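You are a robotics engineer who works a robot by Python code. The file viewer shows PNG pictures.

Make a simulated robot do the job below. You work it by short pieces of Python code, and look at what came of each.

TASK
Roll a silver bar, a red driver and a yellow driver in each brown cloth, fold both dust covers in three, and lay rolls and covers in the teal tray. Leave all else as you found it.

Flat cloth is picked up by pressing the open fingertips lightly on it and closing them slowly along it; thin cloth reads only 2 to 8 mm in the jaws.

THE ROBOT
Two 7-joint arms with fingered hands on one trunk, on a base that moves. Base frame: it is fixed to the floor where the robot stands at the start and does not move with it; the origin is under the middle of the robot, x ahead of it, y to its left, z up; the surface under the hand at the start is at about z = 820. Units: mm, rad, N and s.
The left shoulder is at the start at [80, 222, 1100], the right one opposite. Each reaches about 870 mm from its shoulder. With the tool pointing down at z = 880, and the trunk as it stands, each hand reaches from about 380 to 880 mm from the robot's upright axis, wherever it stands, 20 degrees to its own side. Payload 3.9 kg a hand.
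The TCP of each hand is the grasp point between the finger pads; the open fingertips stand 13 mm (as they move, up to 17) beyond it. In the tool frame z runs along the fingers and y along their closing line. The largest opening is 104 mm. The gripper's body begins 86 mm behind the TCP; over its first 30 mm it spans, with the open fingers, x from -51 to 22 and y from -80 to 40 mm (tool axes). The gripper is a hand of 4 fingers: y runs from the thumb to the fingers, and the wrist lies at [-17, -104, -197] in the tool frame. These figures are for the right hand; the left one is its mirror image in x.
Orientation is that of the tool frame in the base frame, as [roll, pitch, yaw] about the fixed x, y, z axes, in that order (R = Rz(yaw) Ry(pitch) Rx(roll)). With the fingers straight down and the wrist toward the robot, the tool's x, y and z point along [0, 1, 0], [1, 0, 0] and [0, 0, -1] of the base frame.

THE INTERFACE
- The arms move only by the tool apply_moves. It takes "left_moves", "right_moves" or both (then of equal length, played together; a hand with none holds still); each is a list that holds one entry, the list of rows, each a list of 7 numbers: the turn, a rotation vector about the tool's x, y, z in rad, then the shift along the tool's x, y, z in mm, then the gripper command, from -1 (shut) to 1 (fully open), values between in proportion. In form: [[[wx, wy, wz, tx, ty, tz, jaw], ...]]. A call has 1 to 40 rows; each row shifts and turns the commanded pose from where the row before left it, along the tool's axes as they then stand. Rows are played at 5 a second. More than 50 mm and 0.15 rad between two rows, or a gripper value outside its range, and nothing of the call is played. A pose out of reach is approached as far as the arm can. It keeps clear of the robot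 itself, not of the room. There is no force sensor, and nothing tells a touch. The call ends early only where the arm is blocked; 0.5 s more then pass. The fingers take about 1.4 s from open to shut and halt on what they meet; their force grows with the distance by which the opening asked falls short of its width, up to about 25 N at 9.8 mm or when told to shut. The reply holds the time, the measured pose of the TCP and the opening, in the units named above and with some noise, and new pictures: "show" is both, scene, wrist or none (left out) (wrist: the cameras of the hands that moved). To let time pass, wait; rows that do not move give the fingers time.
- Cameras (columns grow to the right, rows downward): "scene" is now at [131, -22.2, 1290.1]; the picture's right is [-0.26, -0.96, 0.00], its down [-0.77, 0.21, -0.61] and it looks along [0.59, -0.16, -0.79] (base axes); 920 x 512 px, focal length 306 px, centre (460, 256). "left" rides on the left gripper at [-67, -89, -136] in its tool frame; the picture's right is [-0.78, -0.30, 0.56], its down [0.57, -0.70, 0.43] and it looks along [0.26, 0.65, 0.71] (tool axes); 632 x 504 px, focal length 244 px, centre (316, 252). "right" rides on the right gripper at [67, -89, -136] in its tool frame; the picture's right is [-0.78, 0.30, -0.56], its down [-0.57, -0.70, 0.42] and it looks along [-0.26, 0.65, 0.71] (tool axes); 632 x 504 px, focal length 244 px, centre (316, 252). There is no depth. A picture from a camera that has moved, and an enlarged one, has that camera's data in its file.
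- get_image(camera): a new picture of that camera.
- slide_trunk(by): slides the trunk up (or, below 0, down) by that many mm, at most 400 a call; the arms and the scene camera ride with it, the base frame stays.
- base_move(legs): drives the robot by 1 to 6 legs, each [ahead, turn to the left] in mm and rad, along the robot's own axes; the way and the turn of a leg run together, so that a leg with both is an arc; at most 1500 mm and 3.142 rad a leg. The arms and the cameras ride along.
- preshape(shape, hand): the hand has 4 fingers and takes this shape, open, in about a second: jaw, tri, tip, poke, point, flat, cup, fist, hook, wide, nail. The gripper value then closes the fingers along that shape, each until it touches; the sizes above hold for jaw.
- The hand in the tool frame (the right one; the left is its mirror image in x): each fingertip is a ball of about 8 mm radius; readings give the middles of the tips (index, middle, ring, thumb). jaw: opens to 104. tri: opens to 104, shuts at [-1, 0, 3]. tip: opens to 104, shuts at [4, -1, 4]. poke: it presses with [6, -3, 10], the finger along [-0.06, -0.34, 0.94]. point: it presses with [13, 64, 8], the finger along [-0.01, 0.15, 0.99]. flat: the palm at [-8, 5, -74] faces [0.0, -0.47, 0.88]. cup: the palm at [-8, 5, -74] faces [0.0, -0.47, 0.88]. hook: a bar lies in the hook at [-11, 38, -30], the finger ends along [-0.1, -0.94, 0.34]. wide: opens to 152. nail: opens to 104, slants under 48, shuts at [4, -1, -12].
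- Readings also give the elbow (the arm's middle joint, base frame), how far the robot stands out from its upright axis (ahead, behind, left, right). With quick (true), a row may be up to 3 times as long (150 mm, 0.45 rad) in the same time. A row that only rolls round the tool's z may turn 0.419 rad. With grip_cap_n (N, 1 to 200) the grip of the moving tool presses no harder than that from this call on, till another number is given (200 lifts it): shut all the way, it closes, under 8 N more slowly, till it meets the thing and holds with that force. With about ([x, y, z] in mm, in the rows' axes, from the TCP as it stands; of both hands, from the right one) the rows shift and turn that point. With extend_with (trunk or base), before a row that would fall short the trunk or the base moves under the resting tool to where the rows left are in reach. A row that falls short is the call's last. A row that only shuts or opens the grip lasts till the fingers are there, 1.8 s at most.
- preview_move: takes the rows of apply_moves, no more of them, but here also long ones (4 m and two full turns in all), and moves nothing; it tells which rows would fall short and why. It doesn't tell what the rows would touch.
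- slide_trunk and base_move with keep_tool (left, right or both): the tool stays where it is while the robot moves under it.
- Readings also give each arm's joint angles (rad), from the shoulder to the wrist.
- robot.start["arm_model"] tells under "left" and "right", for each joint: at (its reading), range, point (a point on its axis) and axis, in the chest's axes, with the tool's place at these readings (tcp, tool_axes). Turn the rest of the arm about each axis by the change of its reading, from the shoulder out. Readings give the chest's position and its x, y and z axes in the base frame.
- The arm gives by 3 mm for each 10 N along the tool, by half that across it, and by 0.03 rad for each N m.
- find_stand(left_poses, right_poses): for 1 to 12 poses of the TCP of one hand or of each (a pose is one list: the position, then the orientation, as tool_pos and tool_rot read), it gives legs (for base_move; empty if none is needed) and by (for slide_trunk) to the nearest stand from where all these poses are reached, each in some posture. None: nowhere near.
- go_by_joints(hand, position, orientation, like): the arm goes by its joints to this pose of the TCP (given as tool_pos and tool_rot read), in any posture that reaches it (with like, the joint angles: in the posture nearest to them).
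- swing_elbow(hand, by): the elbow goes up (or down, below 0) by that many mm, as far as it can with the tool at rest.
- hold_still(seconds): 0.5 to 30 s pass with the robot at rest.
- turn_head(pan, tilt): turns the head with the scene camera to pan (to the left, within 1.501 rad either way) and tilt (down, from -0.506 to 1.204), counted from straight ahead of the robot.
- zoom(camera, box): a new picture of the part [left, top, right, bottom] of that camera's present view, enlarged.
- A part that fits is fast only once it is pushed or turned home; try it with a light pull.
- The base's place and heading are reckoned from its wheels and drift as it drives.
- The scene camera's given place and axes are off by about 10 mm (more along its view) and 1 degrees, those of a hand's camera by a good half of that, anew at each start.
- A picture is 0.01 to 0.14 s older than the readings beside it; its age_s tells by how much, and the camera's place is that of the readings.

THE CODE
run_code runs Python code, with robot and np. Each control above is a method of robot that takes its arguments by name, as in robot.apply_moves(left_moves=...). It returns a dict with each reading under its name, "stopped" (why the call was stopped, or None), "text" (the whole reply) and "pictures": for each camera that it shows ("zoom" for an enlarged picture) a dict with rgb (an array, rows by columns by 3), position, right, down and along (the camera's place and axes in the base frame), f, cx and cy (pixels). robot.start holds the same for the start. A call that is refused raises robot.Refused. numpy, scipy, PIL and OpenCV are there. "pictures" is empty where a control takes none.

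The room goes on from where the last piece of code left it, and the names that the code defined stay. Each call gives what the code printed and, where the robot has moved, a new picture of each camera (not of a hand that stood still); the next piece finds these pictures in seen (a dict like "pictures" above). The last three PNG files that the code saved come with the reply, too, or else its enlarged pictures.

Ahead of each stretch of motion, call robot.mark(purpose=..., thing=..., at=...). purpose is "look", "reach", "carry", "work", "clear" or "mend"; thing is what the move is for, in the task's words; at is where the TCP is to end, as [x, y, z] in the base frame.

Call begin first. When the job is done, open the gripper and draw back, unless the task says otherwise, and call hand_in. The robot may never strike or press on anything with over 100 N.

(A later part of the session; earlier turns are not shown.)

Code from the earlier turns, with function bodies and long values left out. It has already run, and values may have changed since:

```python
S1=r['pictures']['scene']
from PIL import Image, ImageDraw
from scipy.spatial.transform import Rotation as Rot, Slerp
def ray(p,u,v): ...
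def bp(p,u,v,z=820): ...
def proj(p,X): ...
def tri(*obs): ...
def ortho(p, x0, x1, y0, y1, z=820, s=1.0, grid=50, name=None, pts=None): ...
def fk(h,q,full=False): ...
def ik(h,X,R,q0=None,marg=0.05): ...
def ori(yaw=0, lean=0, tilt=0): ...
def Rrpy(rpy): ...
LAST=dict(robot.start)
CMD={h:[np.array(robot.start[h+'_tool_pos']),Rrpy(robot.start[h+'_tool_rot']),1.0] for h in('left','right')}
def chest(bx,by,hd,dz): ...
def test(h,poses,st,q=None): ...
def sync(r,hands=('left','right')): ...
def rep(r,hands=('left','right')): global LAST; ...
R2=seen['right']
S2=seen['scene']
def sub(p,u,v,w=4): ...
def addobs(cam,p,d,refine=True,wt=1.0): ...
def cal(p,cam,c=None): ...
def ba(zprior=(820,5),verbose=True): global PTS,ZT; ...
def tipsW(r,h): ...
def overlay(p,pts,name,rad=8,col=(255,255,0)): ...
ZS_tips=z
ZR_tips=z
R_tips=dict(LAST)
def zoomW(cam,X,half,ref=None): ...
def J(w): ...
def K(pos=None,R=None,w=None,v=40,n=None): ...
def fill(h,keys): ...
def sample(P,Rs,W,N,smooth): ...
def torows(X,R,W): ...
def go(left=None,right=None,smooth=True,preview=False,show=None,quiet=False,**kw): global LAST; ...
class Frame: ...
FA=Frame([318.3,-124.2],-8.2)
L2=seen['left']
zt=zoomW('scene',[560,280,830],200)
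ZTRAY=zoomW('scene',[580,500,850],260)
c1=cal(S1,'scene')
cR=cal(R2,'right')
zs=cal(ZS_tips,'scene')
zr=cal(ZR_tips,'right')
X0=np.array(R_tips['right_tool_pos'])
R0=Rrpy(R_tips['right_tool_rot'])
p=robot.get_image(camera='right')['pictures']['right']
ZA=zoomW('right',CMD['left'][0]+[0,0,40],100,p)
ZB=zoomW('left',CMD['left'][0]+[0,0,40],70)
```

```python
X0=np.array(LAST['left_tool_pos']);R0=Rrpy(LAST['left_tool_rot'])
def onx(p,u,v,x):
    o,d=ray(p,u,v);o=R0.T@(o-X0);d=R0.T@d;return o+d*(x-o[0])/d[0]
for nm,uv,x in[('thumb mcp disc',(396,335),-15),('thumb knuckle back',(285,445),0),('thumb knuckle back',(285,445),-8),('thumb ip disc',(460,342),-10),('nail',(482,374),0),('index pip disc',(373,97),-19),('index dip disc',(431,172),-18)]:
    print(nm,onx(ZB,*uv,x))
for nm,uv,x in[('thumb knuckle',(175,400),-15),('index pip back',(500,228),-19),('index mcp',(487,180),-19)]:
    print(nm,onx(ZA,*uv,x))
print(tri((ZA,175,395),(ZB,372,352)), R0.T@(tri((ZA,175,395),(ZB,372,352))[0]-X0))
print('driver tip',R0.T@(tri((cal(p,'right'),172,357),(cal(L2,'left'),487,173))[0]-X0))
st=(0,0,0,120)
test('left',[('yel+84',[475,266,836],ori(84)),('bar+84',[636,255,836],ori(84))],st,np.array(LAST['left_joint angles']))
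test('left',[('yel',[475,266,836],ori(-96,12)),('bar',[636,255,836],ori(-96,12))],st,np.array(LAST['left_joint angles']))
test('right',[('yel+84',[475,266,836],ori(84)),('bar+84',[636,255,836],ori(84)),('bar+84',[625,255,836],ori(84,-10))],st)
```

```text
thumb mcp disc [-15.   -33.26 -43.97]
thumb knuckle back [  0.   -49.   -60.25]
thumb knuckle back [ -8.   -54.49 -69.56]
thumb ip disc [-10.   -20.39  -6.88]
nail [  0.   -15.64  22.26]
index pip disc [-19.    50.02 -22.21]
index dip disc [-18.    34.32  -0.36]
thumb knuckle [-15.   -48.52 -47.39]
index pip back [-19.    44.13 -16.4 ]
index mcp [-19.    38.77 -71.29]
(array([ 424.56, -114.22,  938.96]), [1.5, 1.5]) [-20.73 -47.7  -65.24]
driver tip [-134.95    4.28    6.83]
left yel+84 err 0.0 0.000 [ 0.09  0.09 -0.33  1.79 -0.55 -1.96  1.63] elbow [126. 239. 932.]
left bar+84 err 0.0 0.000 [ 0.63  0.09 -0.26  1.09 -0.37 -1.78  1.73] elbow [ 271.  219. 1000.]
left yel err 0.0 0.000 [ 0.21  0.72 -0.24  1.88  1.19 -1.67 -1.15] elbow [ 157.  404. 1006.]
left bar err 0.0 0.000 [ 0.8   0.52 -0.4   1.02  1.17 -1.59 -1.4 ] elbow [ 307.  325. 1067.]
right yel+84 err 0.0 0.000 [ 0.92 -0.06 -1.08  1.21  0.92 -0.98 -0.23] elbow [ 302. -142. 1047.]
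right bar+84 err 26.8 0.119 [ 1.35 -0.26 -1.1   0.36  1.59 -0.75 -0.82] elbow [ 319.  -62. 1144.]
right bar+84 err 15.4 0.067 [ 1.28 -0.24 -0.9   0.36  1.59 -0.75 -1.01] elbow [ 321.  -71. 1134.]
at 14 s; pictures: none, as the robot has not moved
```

```python
r=go(left=[K(FA(150,45,845),FA.R(-2),n=2),K(FA(150,45,837),n=2)])
robot.mark(purpose='clear',thing='red driver',at=FA(150,45,890).tolist())
r=go(left=[K(w=20,n=1),K(w=34,n=2)])
z2=zoomW('left',CMD['left'][0]+[0,-40,0],110);Image.fromarray(z2['rgb']).save('a.png')
```

```text
t 15.0 stopped None chest [0.2, 0.0, 1217.3]
  left [ 473.9 -102.   838.3] d [ 0.72 -0.95  1.3 ] dR [-0.3  0.  -0.2] w 15.0 elb [231.1, 244.9, 973.0] q [0.513, 0.215, -1.136, 1.763, -0.031, -1.454, 1.145]
    tips [[-8.1, 14.0, 4.3], [10.7, 12.8, 4.4], [30.4, 8.8, 1.1], [-0.2, -16.8, 2.7]] z [834.0, 833.9, 837.1, 835.6]
t 16.6 stopped None chest [0.2, -0.1, 1217.3]
  left [ 473.9 -102.1  838.8] d [ 0.72 -1.05  1.8 ] dR [-0.3  0.  -0.1] w 32.9 elb [231.1, 244.9, 973.0] q [0.513, 0.215, -1.136, 1.765, -0.031, -1.454, 1.145]
    tips [[-9.9, 25.4, 3.9], [11.4, 24.6, 3.7], [32.0, 24.5, 1.3], [-0.4, -26.2, 3.1]] z [835.0, 835.1, 837.3, 835.7]
at 17 s; pictures: scene, left, a.png
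```

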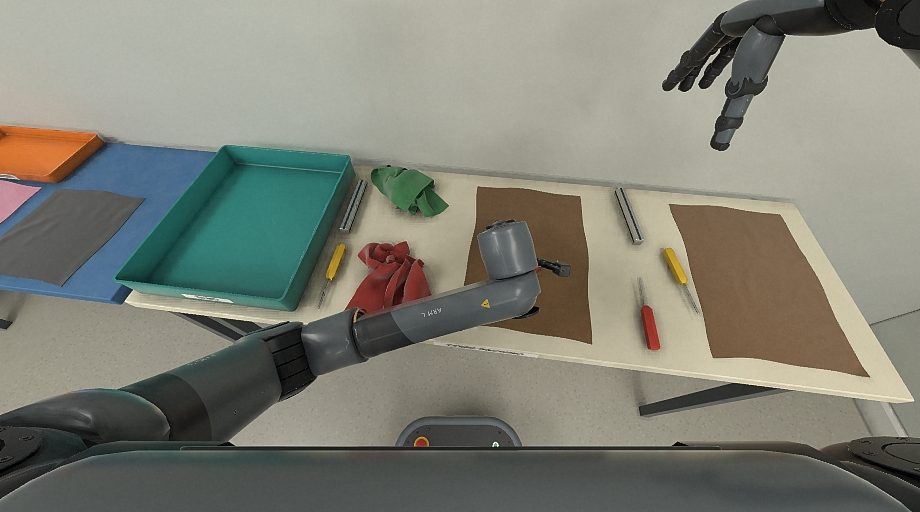

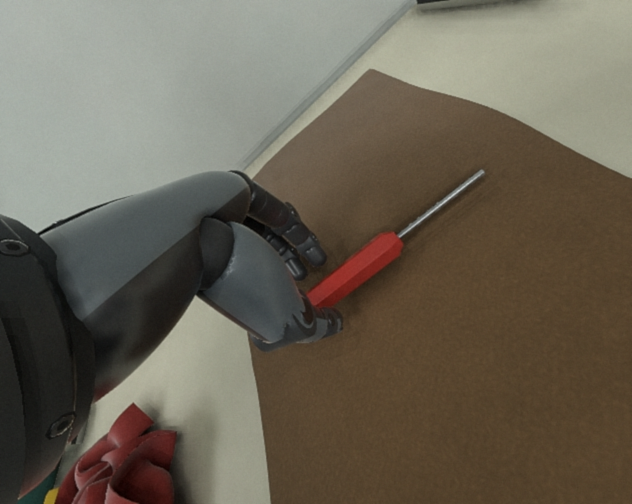

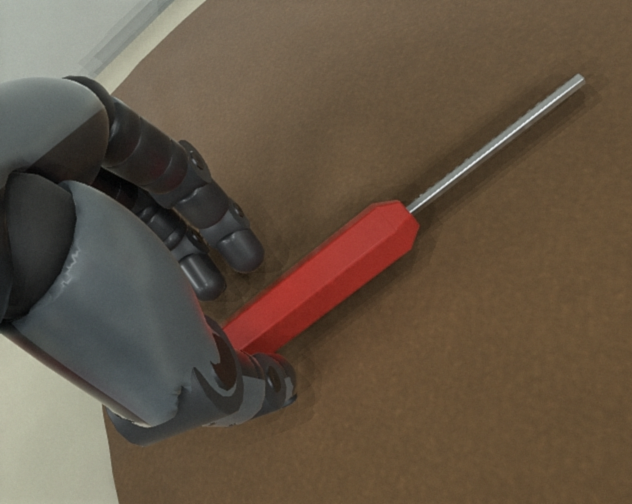

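```python
robot.mark(purpose='reach',thing='yellow driver',at=[474,261,836])
r=go(left=[K(FA(150,50,875),n=2),K([475,40,925],ori(-40,2),38,n=4),K([474,225,920],ori(-82,6),42,n=6),K([473,254,888],ori(-95.5,8),42,n=3)])
z2=zoomW('left',[470,266,830],120);Image.fromarray(z2['rgb']).save('a.png');ortho(z2,350,560,190,340,z=ZT+10,s=4,grid=20,name='b.png',pts=tipsW(LAST,'left'))
z3=zoomW('scene',FA(150,0,830),170)
def orthoF(p,F,u0,u1,v0,v1,z,s=3,name=None,grid=20,pts=None):
    a=np.radians(F.yaw);Rz=Rot.from_euler('z',-a).as_matrix();q=dict(p)
    q['position']=Rz@(np.array(p['position'])-np.r_[F.o,0])
    for k in('right','down','along'): q[k]=Rz@np.array(p[k])
    return ortho(q,u0,u1,v0,v1,z=z,s=s,grid=grid,name=name,pts=None if pts is None else [F.inv(x) for x in pts])
orthoF(z3,FA,-20,220,-150,150,ZT+11,name='c.png')
```

```text
t 20.0 stopped None chest [0.6, 0.1, 1217.4]
  left [473.3 253.  887.8] d [ 0.3 -1.  -0.2] dR [-0.2 -0.1  0.1] w 40.7 elb [172.0, 468.8, 1097.1] q [0.34, 1.101, -0.419, 1.972, 1.585, -1.408, -1.03]
    tips [[-9.3, 27.2, 3.8], [11.4, 28.3, 3.8], [32.6, 28.5, 0.9], [0.1, -30.2, 2.9]] z [880.3, 880.2, 883.2, 889.0]
at 20 s; pictures: scene, left, a.png, b.png, c.png
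```

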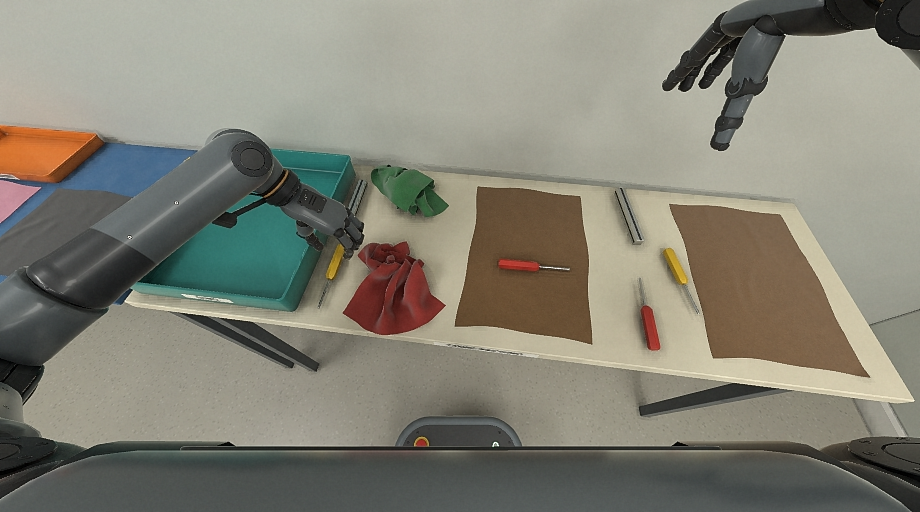

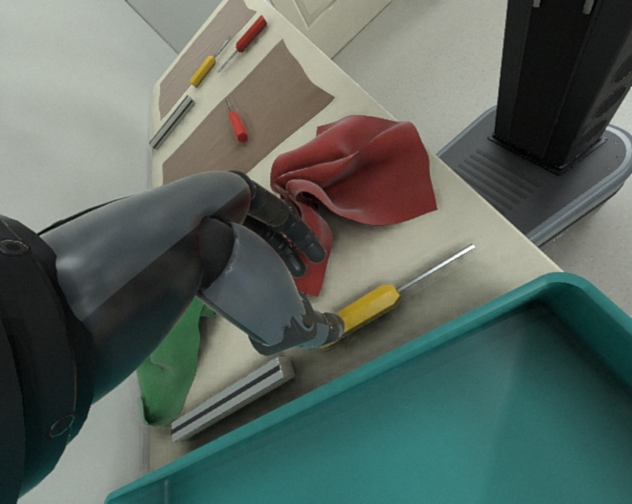

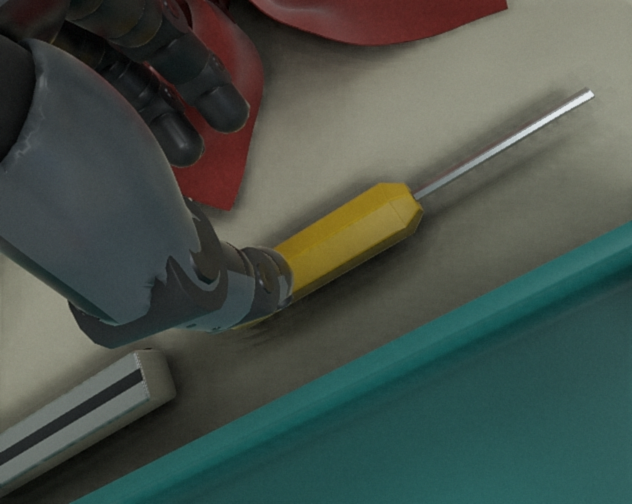

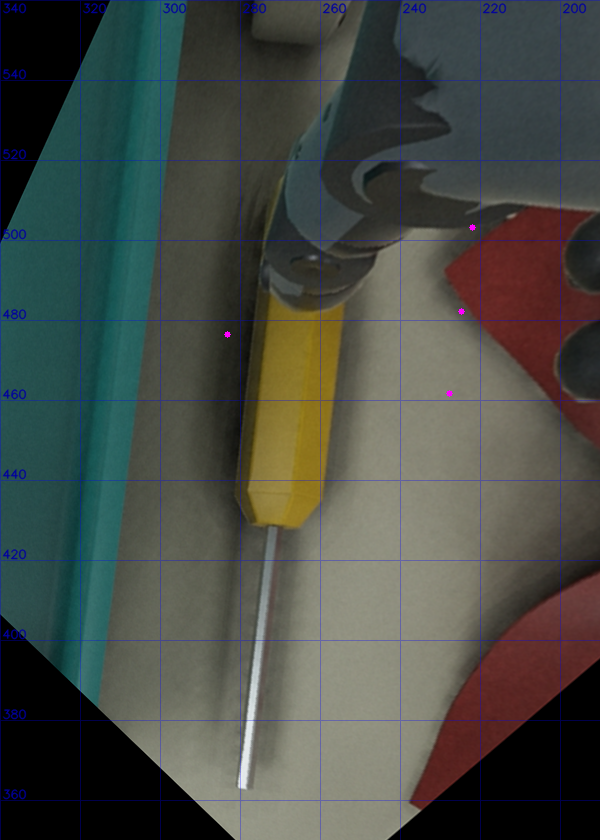

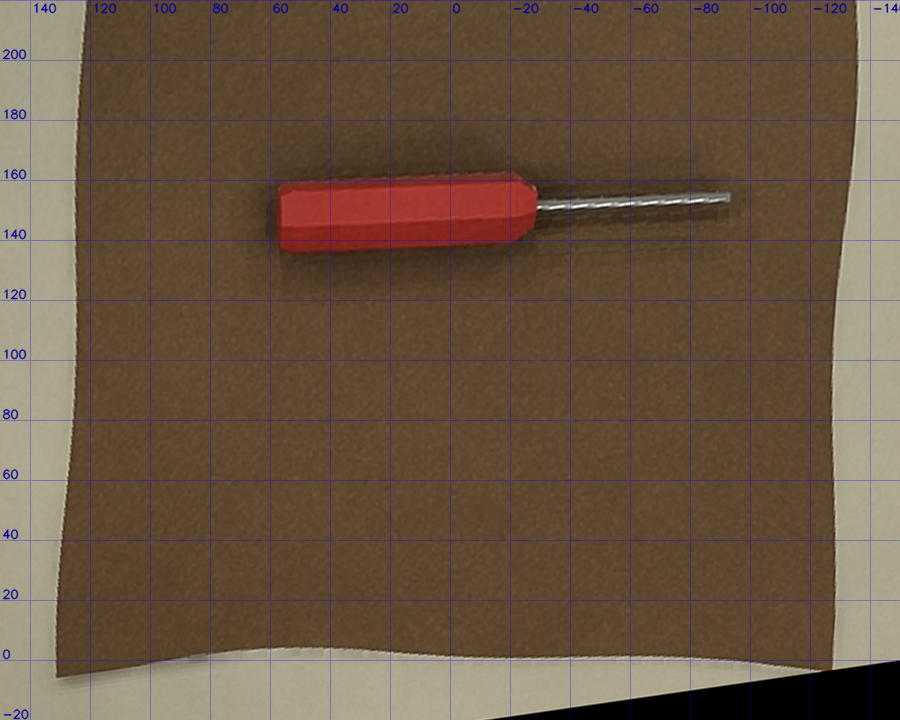

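```python
r=go(left=[K([471.5,262,856],ori(-95.7,6),40,n=2),K([471.5,263.5,836],ori(-95.7,4),38,n=2)])
r=go(left=[K([471.3,261,834.5],ori(-95.7,0),22,n=3),K(w=0,n=1)],grip_cap_n=7)
z2=zoomW('left',[450,262,830],110);Image.fromarray(z2['rgb']).save('a.png');ortho(z2,350,560,190,340,z=ZT+10,s=4,grid=20,name='b.png',pts=tipsW(LAST,'left'))
```

```text
t 21.2 stopped None chest [0.3, 0.3, 1217.4]
  left [471.8 263.5 835.9] d [ 0.3 -0.  -0.1] dR [-0.1  0.   0.2] w 38.9 elb [164.1, 462.0, 1078.1] q [0.284, 1.045, -0.442, 1.852, 1.592, -1.347, -1.176]
    tips [[-9.5, 27.2, 3.1], [11.1, 26.3, 3.7], [32.0, 26.3, 0.8], [-0.4, -28.0, 3.1]] z [831.0, 830.4, 833.3, 834.7]
t 23.1 stopped None chest [0.1, 0.1, 1217.4]
  left [471.6 260.1 835.1] d [ 0.3 -0.9  0.6] dR [ 0.  -0.1  0.2] w 14.5 elb [161.0, 460.1, 1074.1] q [0.269, 1.031, -0.412, 1.819, 1.651, -1.347, -1.227]
    tips [[-8.0, 14.6, 4.0], [11.3, 14.2, 4.0], [30.0, 12.3, -0.4], [0.4, -19.5, 2.6]] z [831.1, 831.1, 835.6, 832.5]
at 23 s; pictures: scene, left, a.png, b.png
```

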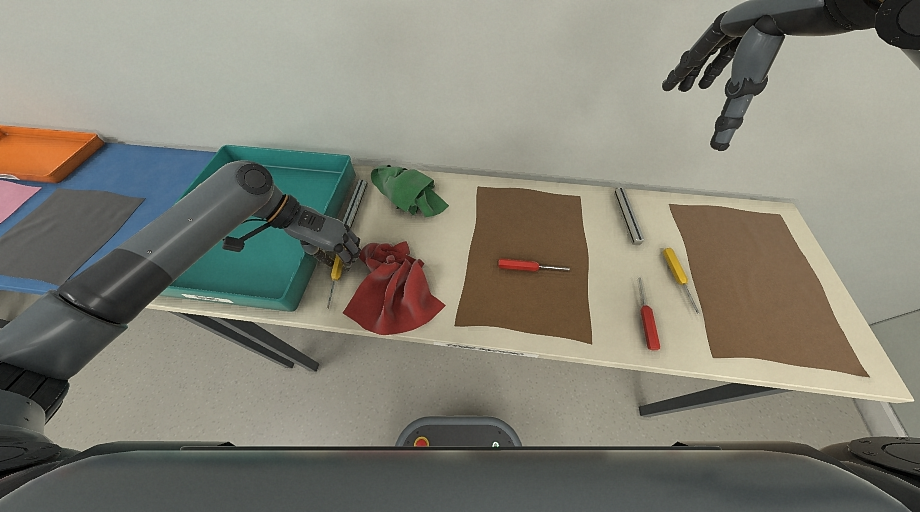

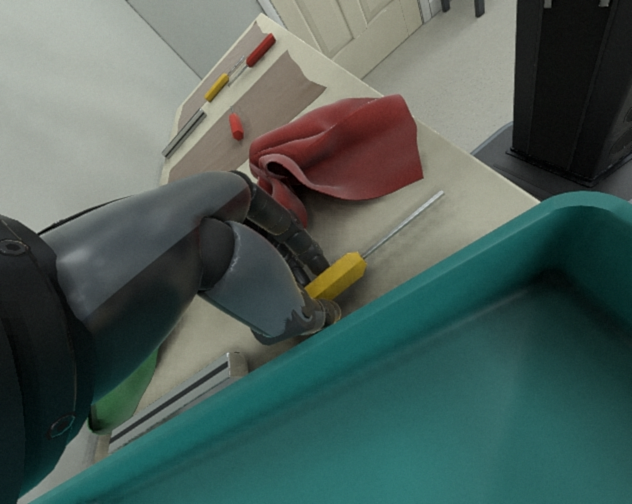

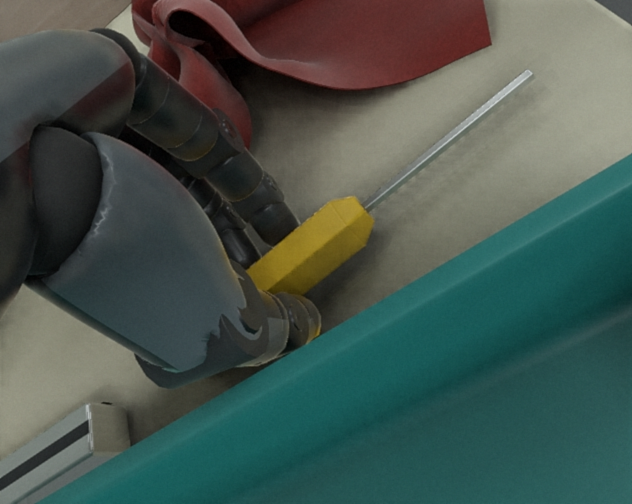

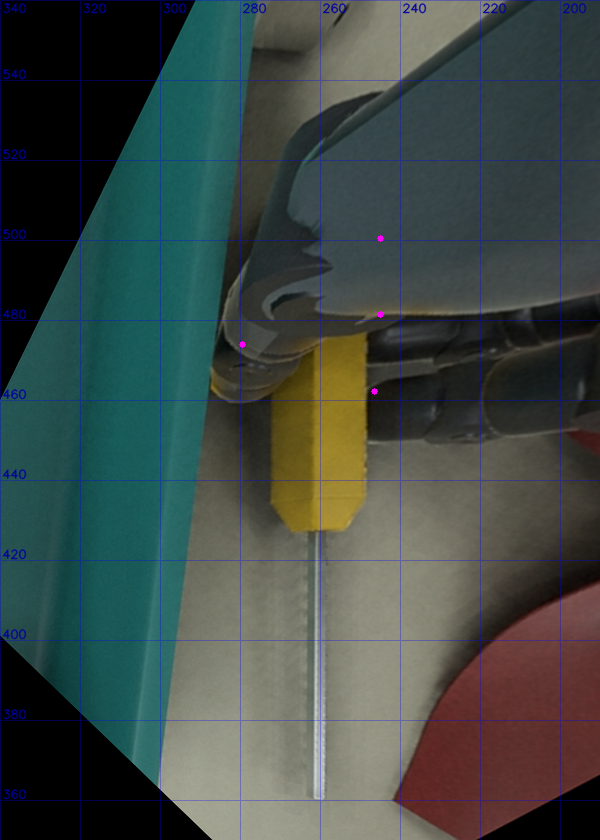

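```python
def at_pt(target,R,off): return np.array(target,float)-R@np.array(off,float)
offY=[0,-2.5,4]
Rp=FA.R(-3.2,-25)
robot.mark(purpose='carry',thing='yellow driver',at=at_pt(FA(129,12,843),Rp,offY).tolist())
r=go(left=[K([471,255,860],n=2),K([470,225,905],ori(-88,0),n=2),K([455,20,915],ori(-40,-12),n=7),K(at_pt(FA(127,14,872),Rp,offY),Rp,n=5),K(at_pt(FA(128,12,852),Rp,offY),n=2)],grip_cap_n=9)
ZA=zoomW('right',FA(140,0,840),120);Image.fromarray(ZA['rgb']).save('a.png')
ZB=zoomW('left',FA(140,-30,840),90);Image.fromarray(ZB['rgb']).save('b.png')
```

```text
t 27.2 stopped None chest [0.2, -0.3, 1217.0]
  left [ 448.  -131.3  857.8] d [ 0.73 -0.61  1.12] dR [-0.1 -0.2  0.1] w 13.6 elb [135.9, 229.1, 934.0] q [0.185, 0.124, -1.19, 1.731, -0.777, -1.182, 1.223]
    tips [[-7.7, 13.9, 4.0], [11.3, 14.2, 4.0], [30.0, 12.3, -0.4], [0.4, -19.5, 2.6]] z [860.1, 860.2, 863.3, 847.1]
at 27 s; pictures: scene, left, a.png, b.png
```

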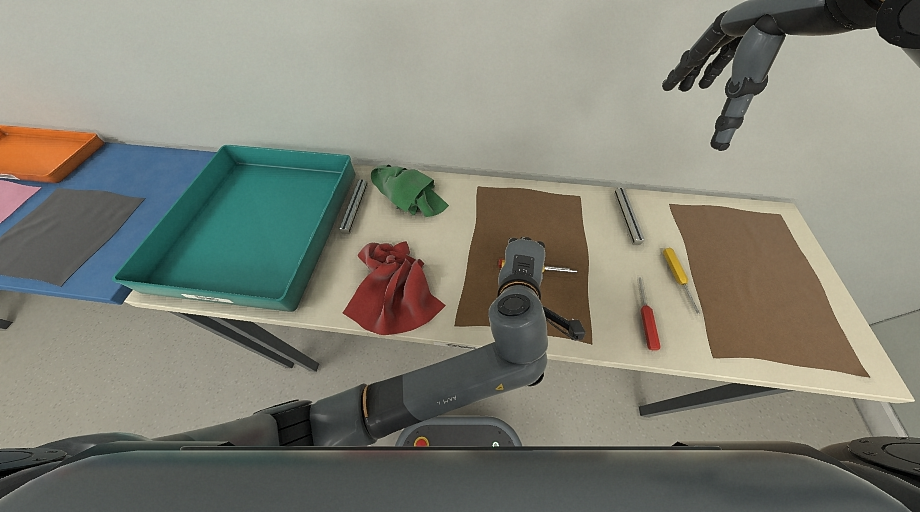

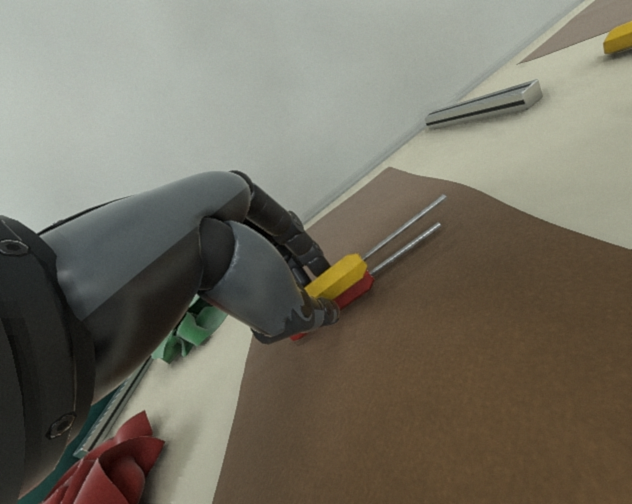

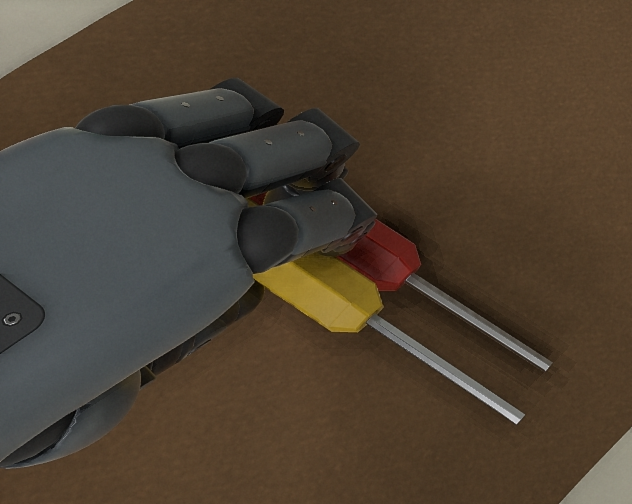

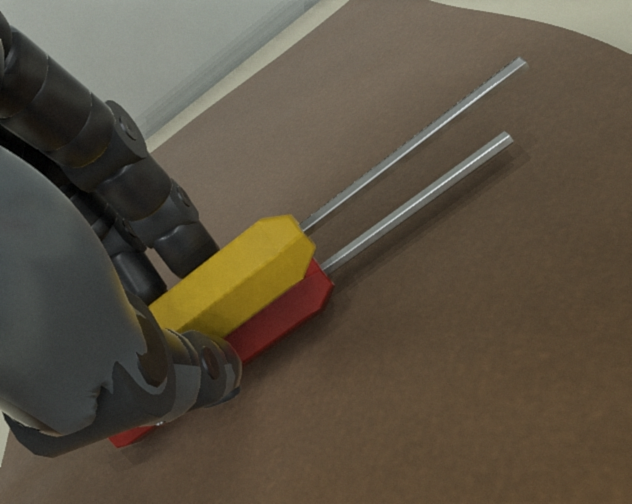

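```python
for nm,a,b in[('red tip',(549,367),(509,136)),('red root',(409,279),(324,269)),('yel tip',(521,418),(524,62)),('yel root',(371,319),(304,227))]:
    X,e=tri((ZA,*a),(ZB,*b));print(nm,FA.inv(X),e)
```

```text
red tip [155.72 -93.34 824.73] [0.3, 0.3]
red root [152.03 -27.61 826.55] [0.4, 0.4]
yel tip [132.88 -98.36 855.1 ] [0.8, 0.8]
yel root [131.49 -32.7  854.82] [0.1, 0.1]
at 27 s; pictures: none, as the robot has not moved
```

```python
ZC=zoomW('scene',FA(140,-40,840),90);Image.fromarray(ZC['rgb']).save('a.png')
rt=proj(z3,FA(154.3,-93.3,ZT+11));rr=proj(z3,FA(151.7,-29,ZT+11))
for nm,a,b,c in[('red tip',(549,367),(509,136),rt),('red root',(409,279),(324,269),rr)]:
    for combo in ([(ZA,*a),(z3,*c)],[(ZB,*b),(z3,*c)],[(ZA,*a),(ZB,*b),(z3,*c)]):
        X,e=tri(*combo);print(nm,FA.inv(X),e)
print(FA.inv(tri((cal(seen['left'],'left'),*sub(seen['left'],389,167)),(cal(S2,'scene'),*sub(S2,581,196)))[0]),FA.inv(np.r_[PTS['AFR'],ZT]))
```

```text
red tip [154.65 -93.19 831.66] [0.2, 0.2]
red tip [160.93 -95.86 821.34] [0.9, 0.9]
red tip [156.27 -93.87 825.75] [1.0, 1.2, 2.0]
red root [151.15 -28.76 832.9 ] [0.0, 0.0]
red root [154.08 -28.55 826.39] [1.8, 1.8]
red root [152.29 -28.36 827.98] [0.5, 1.7, 2.1]
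[ 391.9  -137.25  812.34] [ 383.39 -133.19  820.98]
at 27 s; pictures: a.png
```

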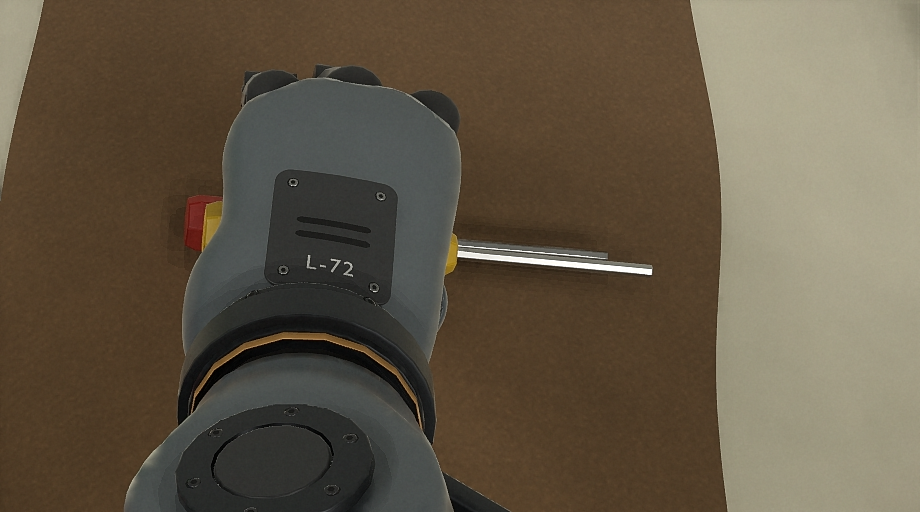

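```python
for nm,a,c in[('yel tip',(521,418),(652,270)),('red tip',(549,367),(607,256))]:
    X,e=tri((ZA,*a),(ZC,*c));print(nm,FA.inv(X),e)
X0=np.array(LAST['left_tool_pos']);R0=Rrpy(LAST['left_tool_rot'])
print('expected',FA.inv(X0+R0@np.array([-105,-2.5+10.4,4])))
```

```text
yel tip [132.15 -97.85 862.09] [0.4, 0.4]
red tip [154.65 -93.2  831.62] [0.2, 0.2]
expected [132.49 -93.86 857.75]
at 27 s; pictures: none, as the robot has not moved
```

```python
r=go(left=[K(at_pt(FA(128,14,837.5),Rp,offY),Rp,n=2)])
r=go(left=[K(w=19,n=1),K(w=24,n=1),K(w=29,n=1)])
ZA=zoomW('right',FA(140,0,840),120);Image.fromarray(ZA['rgb']).save('a.png')
ZB=zoomW('left',FA(140,-30,840),90);Image.fromarray(ZB['rgb']).save('b.png')
```

```text
t 28.0 stopped None chest [0.2, 0.0, 1217.0]
  left [ 448.  -128.9  842.8] d [ 0.45 -0.19  0.62] dR [-0.1 -0.1  0.1] w 13.3 elb [134.0, 233.0, 933.0] q [0.176, 0.136, -1.194, 1.7, -0.792, -1.152, 1.257]
    tips [[-7.7, 13.9, 4.0], [11.3, 14.2, 4.0], [30.0, 12.3, -0.4], [0.4, -19.5, 2.6]] z [845.1, 845.2, 848.3, 832.2]
t 29.7 stopped None chest [0.1, -0.1, 1217.0]
  left [ 447.8 -129.2  843.6] d [ 0.25 -0.49  1.42] dR [-0.1 -0.2  0.1] w 29.2 elb [134.0, 233.0, 933.0] q [0.176, 0.136, -1.194, 1.702, -0.792, -1.152, 1.257]
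    tips [[-9.1, 21.9, 3.1], [10.7, 22.5, 3.1], [31.1, 22.4, -0.7], [0.2, -23.1, 3.4]] z [850.1, 850.3, 853.7, 830.7]
at 30 s; pictures: scene, left, a.png, b.png
```

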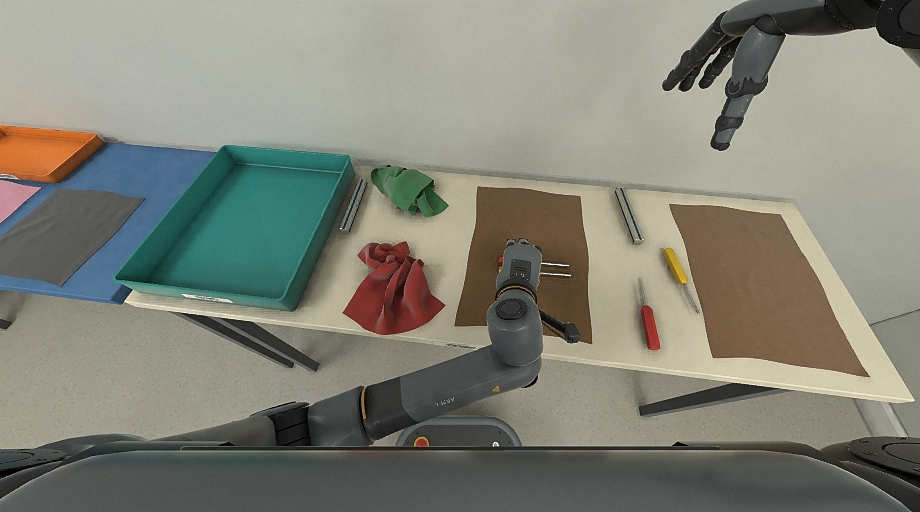

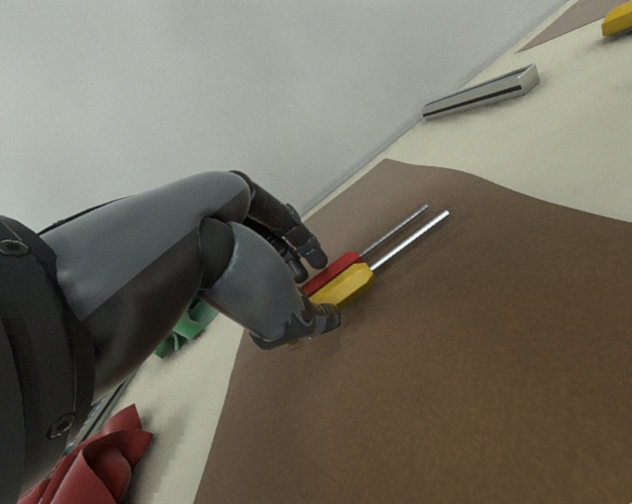

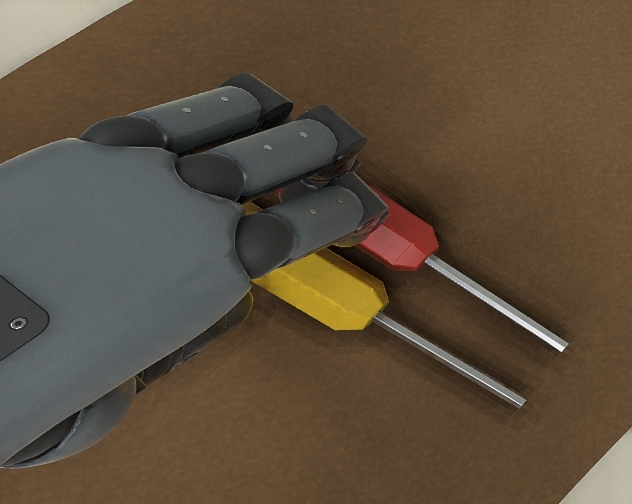

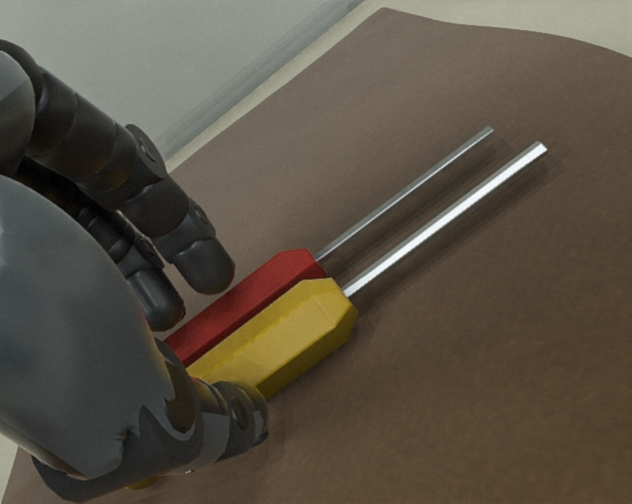

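```python
ZC=zoomW('scene',FA(140,-20,840),90)
orthoF(ZA,FA,90,200,-120,90,831,s=4,name='a.png',pts=tipsW(LAST,'left'))
orthoF(ZC,FA,90,200,-120,90,831,s=4,name='b.png',pts=tipsW(LAST,'left'))
print([FA.inv(x) for x in tipsW(LAST,'left')])
```

```text
[array([149.5 ,   3.29, 850.13]), array([151.12,  23.03, 850.35]), array([150.53,  43.5 , 853.7 ]), array([109.47,  14.76, 830.69])]
at 30 s; pictures: a.png, b.png
```

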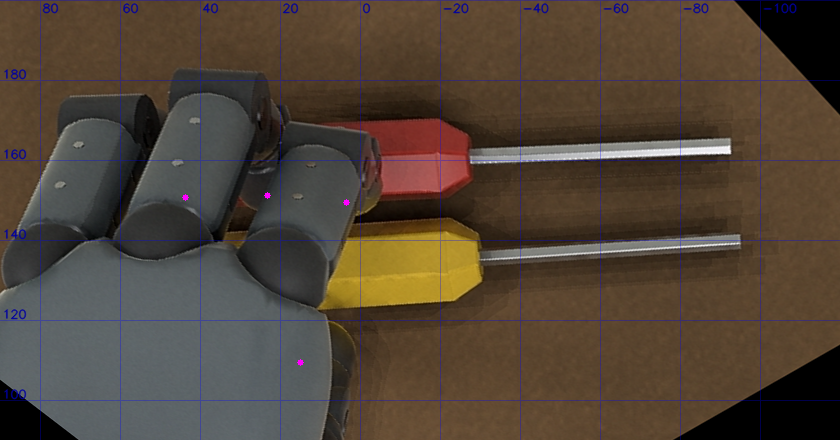

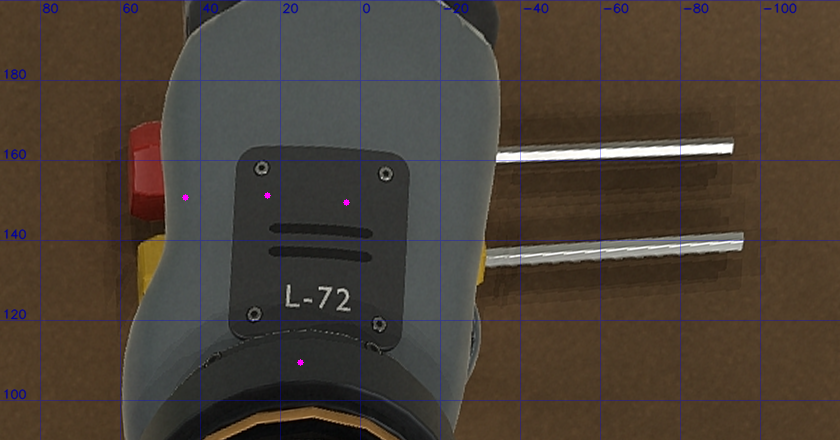

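```python
ortho(zt,540,740,220,320,z=ZT+20,s=4,grid=20,name='a.png')
a=bp(zt,483,250,841);b=bp(zt,535,104,841);print('bar ends',a,b,np.degrees(np.arctan2(*(b-a)[1::-1])))
BAR=(a+b)/2
P0=CMD['left'][0].copy();U=np.r_[FA.u,0]
robot.mark(purpose='work',thing='yellow driver',at=(P0+9.5*U+[0,0,2]).tolist())
r=go(left=[K(P0+9.5*U+[0,0,2],n=2)],quiet=True)
robot.mark(purpose='reach',thing='silver bar',at=[634,234,836])
r=go(left=[K(P0+4*U+[0,0,35],n=2),K([520,10,925],ori(-42,-10),50,n=5),K([615,190,925],ori(-82,3),68,n=6),K([633,228,890],ori(-95.5,5),68,n=3)])
ZC=zoomW('scene',FA(140,-20,840),110)
orthoF(ZC,FA,90,200,-120,90,831,s=4,name='b.png')
z2=zoomW('left',[630,255,830],120);ortho(z2,520,740,170,320,z=ZT+20,s=4,grid=20,name='c.png',pts=tipsW(LAST,'left'))
```

```text
bar ends [558.23 258.73 841.  ] [716.51 245.76 841.  ] -4.686290712548882
t 34.6 stopped None chest [0.1, 0.1, 1217.2]
  left [632.7 227.8 890.6] d [-0.3 -0.2  0.6] dR [-0.5  0.   0.2] w 66.7 elb [310.0, 370.9, 1116.1] q [0.901, 0.761, -0.679, 1.162, 1.625, -1.475, -1.281]
    tips [[-10.6, 41.0, 3.6], [11.1, 41.5, 4.6], [33.5, 41.9, 0.1], [0.9, -42.8, 3.0]] z [883.8, 882.8, 887.2, 891.0]
at 35 s; pictures: scene, left, a.png, b.png, c.png
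```

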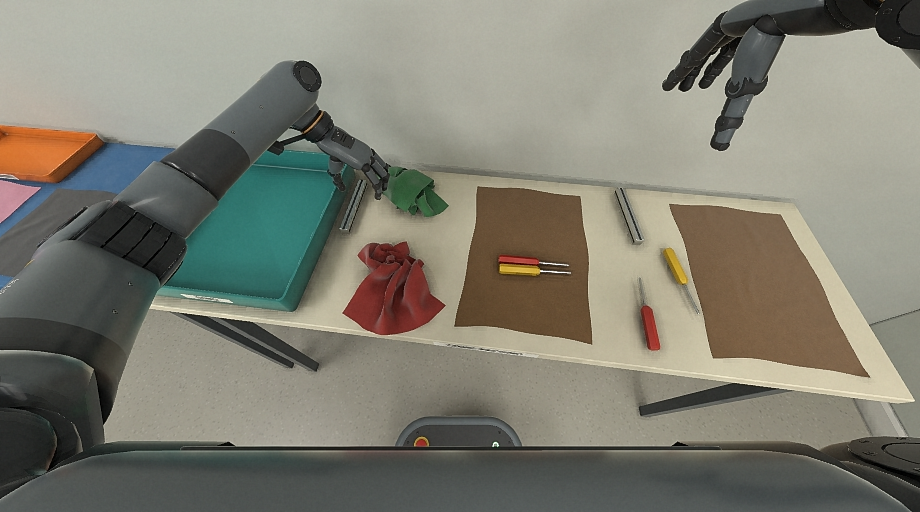

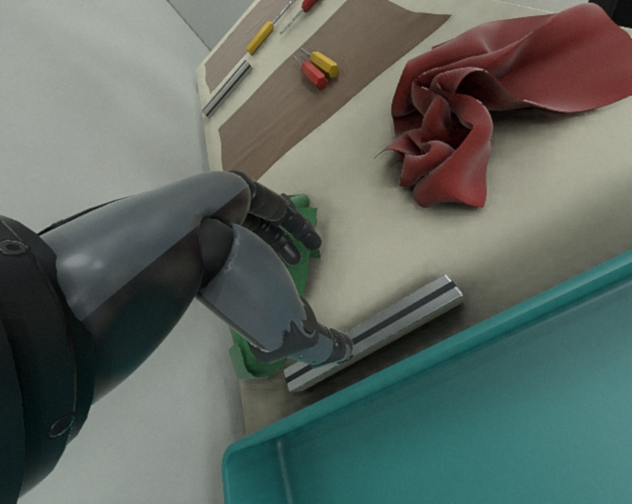

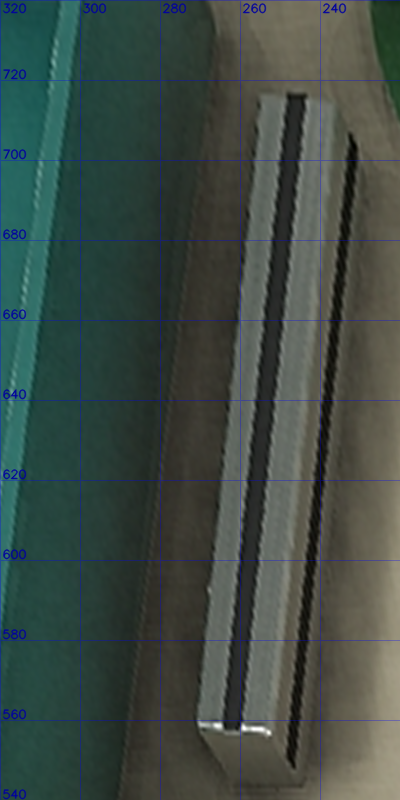

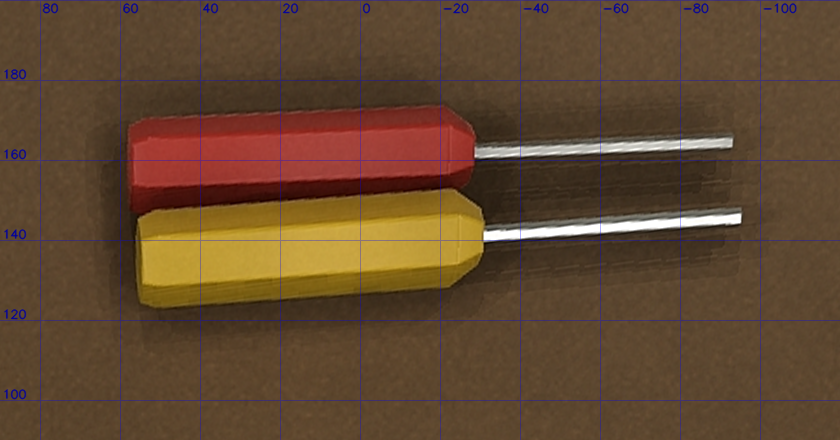

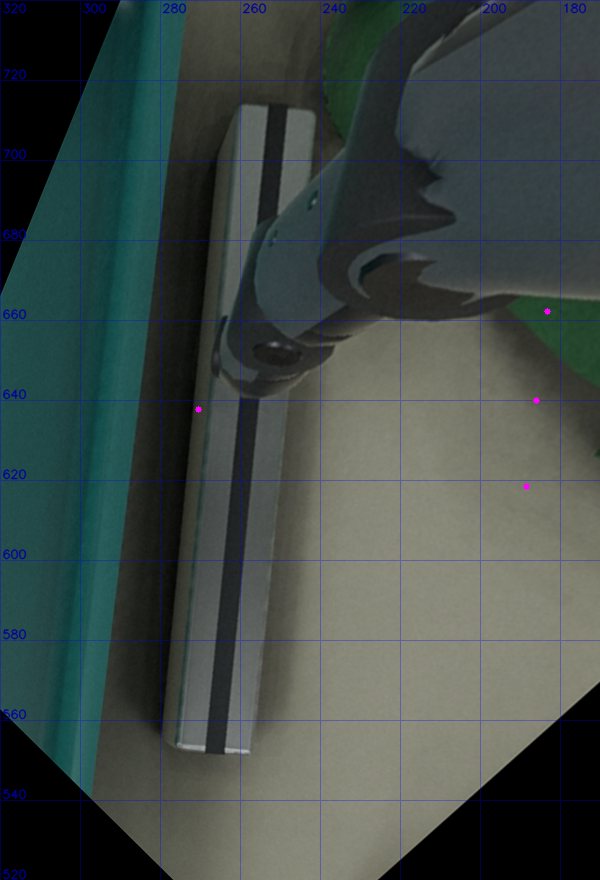

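```python
ortho(z2,520,740,220,340,z=874,s=4,grid=20,name='a.png',pts=tipsW(LAST,'left'))
ZC=zoomW('scene',[630,255,870],110);overlay(ZC,tipsW(LAST,'left'),'b.png')
```

```text
at 35 s; pictures: a.png, b.png
```

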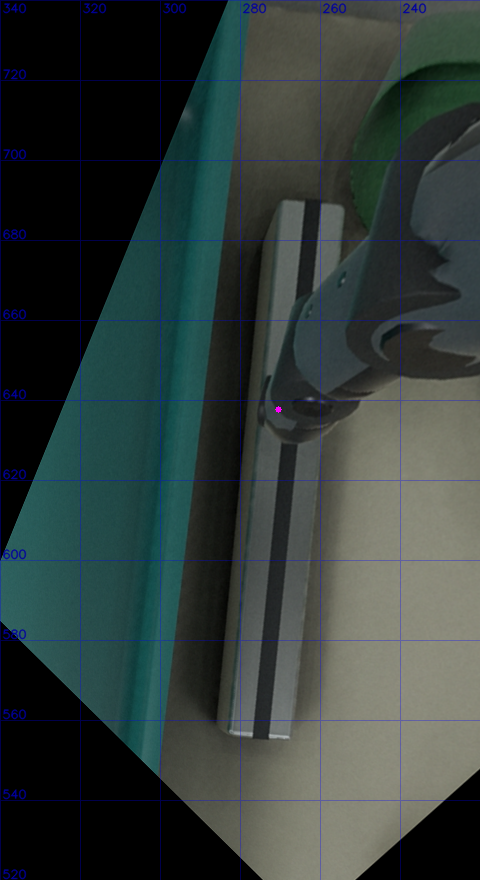

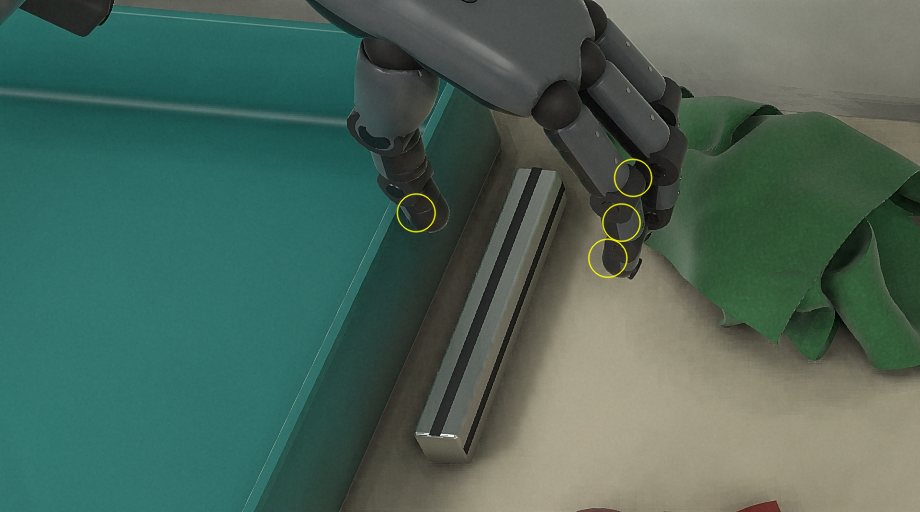

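```python
r=go(left=[K([623,238,866],ori(-95.5,5),68,n=2),K([623,238,846],n=2),K([623,235,837],ori(-95.5,4),n=1)])
ZC=zoomW('scene',[630,255,850],110);overlay(ZC,tipsW(LAST,'left'),'b.png')
```

```text
t 36.1 stopped None chest [0.3, -0.1, 1217.2]
  left [622.8 234.8 836.9] d [-0.2 -0.2 -0.1] dR [-0.2  0.1 -0. ] w 66.7 elb [302.1, 366.1, 1096.0] q [0.838, 0.721, -0.689, 1.1, 1.604, -1.415, -1.372]
    tips [[-10.6, 41.0, 3.6], [11.1, 41.5, 4.6], [33.5, 41.9, 0.1], [0.9, -42.8, 3.0]] z [830.6, 829.5, 833.9, 836.8]
at 36 s; pictures: scene, left, b.png
```

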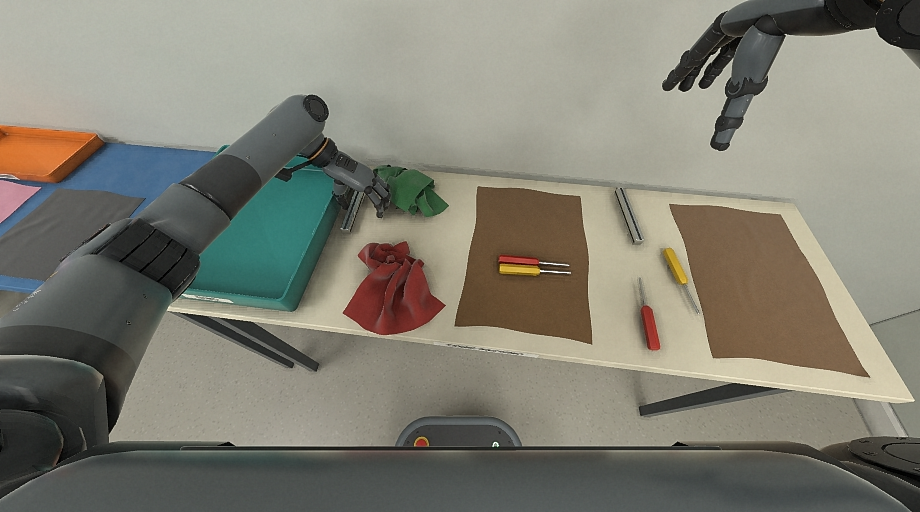

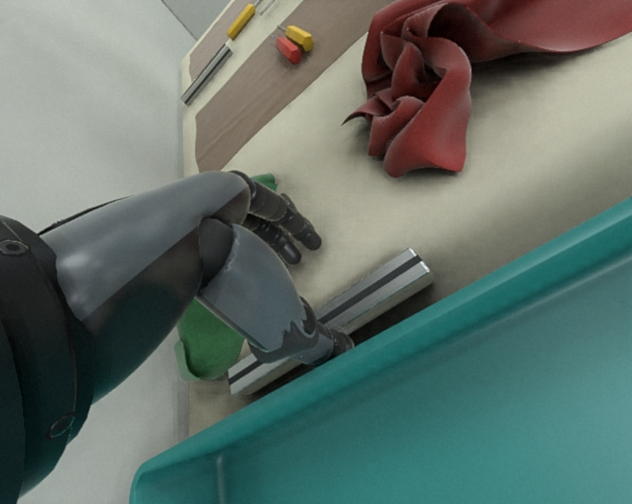

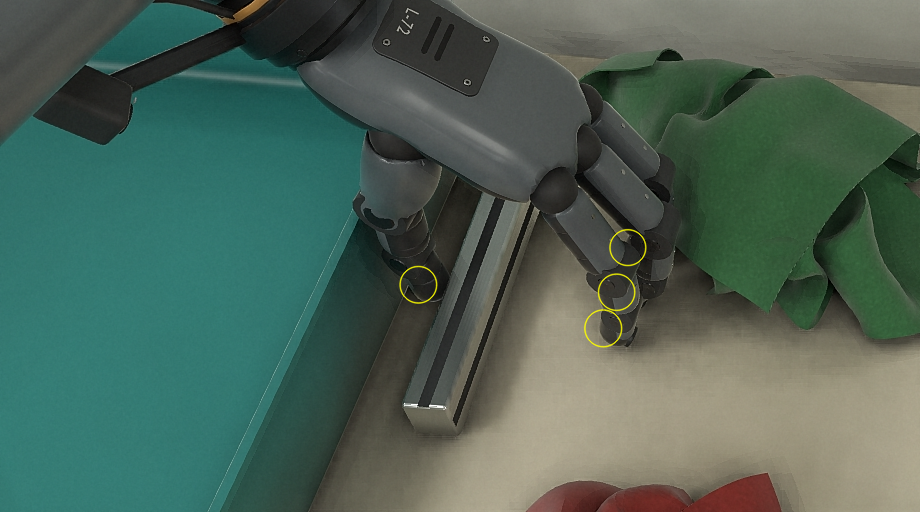

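```python
r=go(left=[K([625,235,835.5],ori(-95.5,1),24,n=6),K(w=0,n=1)],grip_cap_n=10)
z2=zoomW('left',[620,240,830],120);ortho(z2,520,740,170,320,z=ZT+20,s=4,grid=20,name='a.png',pts=tipsW(LAST,'left'))
ZC=zoomW('scene',[630,245,850],110);ortho(ZC,520,740,170,320,z=ZT+20,s=4,grid=20,name='b.png',pts=tipsW(LAST,'left'))
```

```text
t 38.1 stopped None chest [0.0, 0.1, 1217.2]
  left [625.3 234.5 836.1] d [ 0.3 -0.5  0.6] dR [-0.4 -0.3  0.1] w 25.5 elb [305.0, 362.1, 1095.1] q [0.841, 0.705, -0.661, 1.042, 1.641, -1.424, -1.424]
    tips [[-8.9, 18.6, 2.8], [10.9, 19.2, 2.5], [31.3, 17.2, 0.6], [-0.3, -15.1, 1.3]] z [833.0, 833.4, 835.5, 835.0]
at 38 s; pictures: scene, left, a.png, b.png
```

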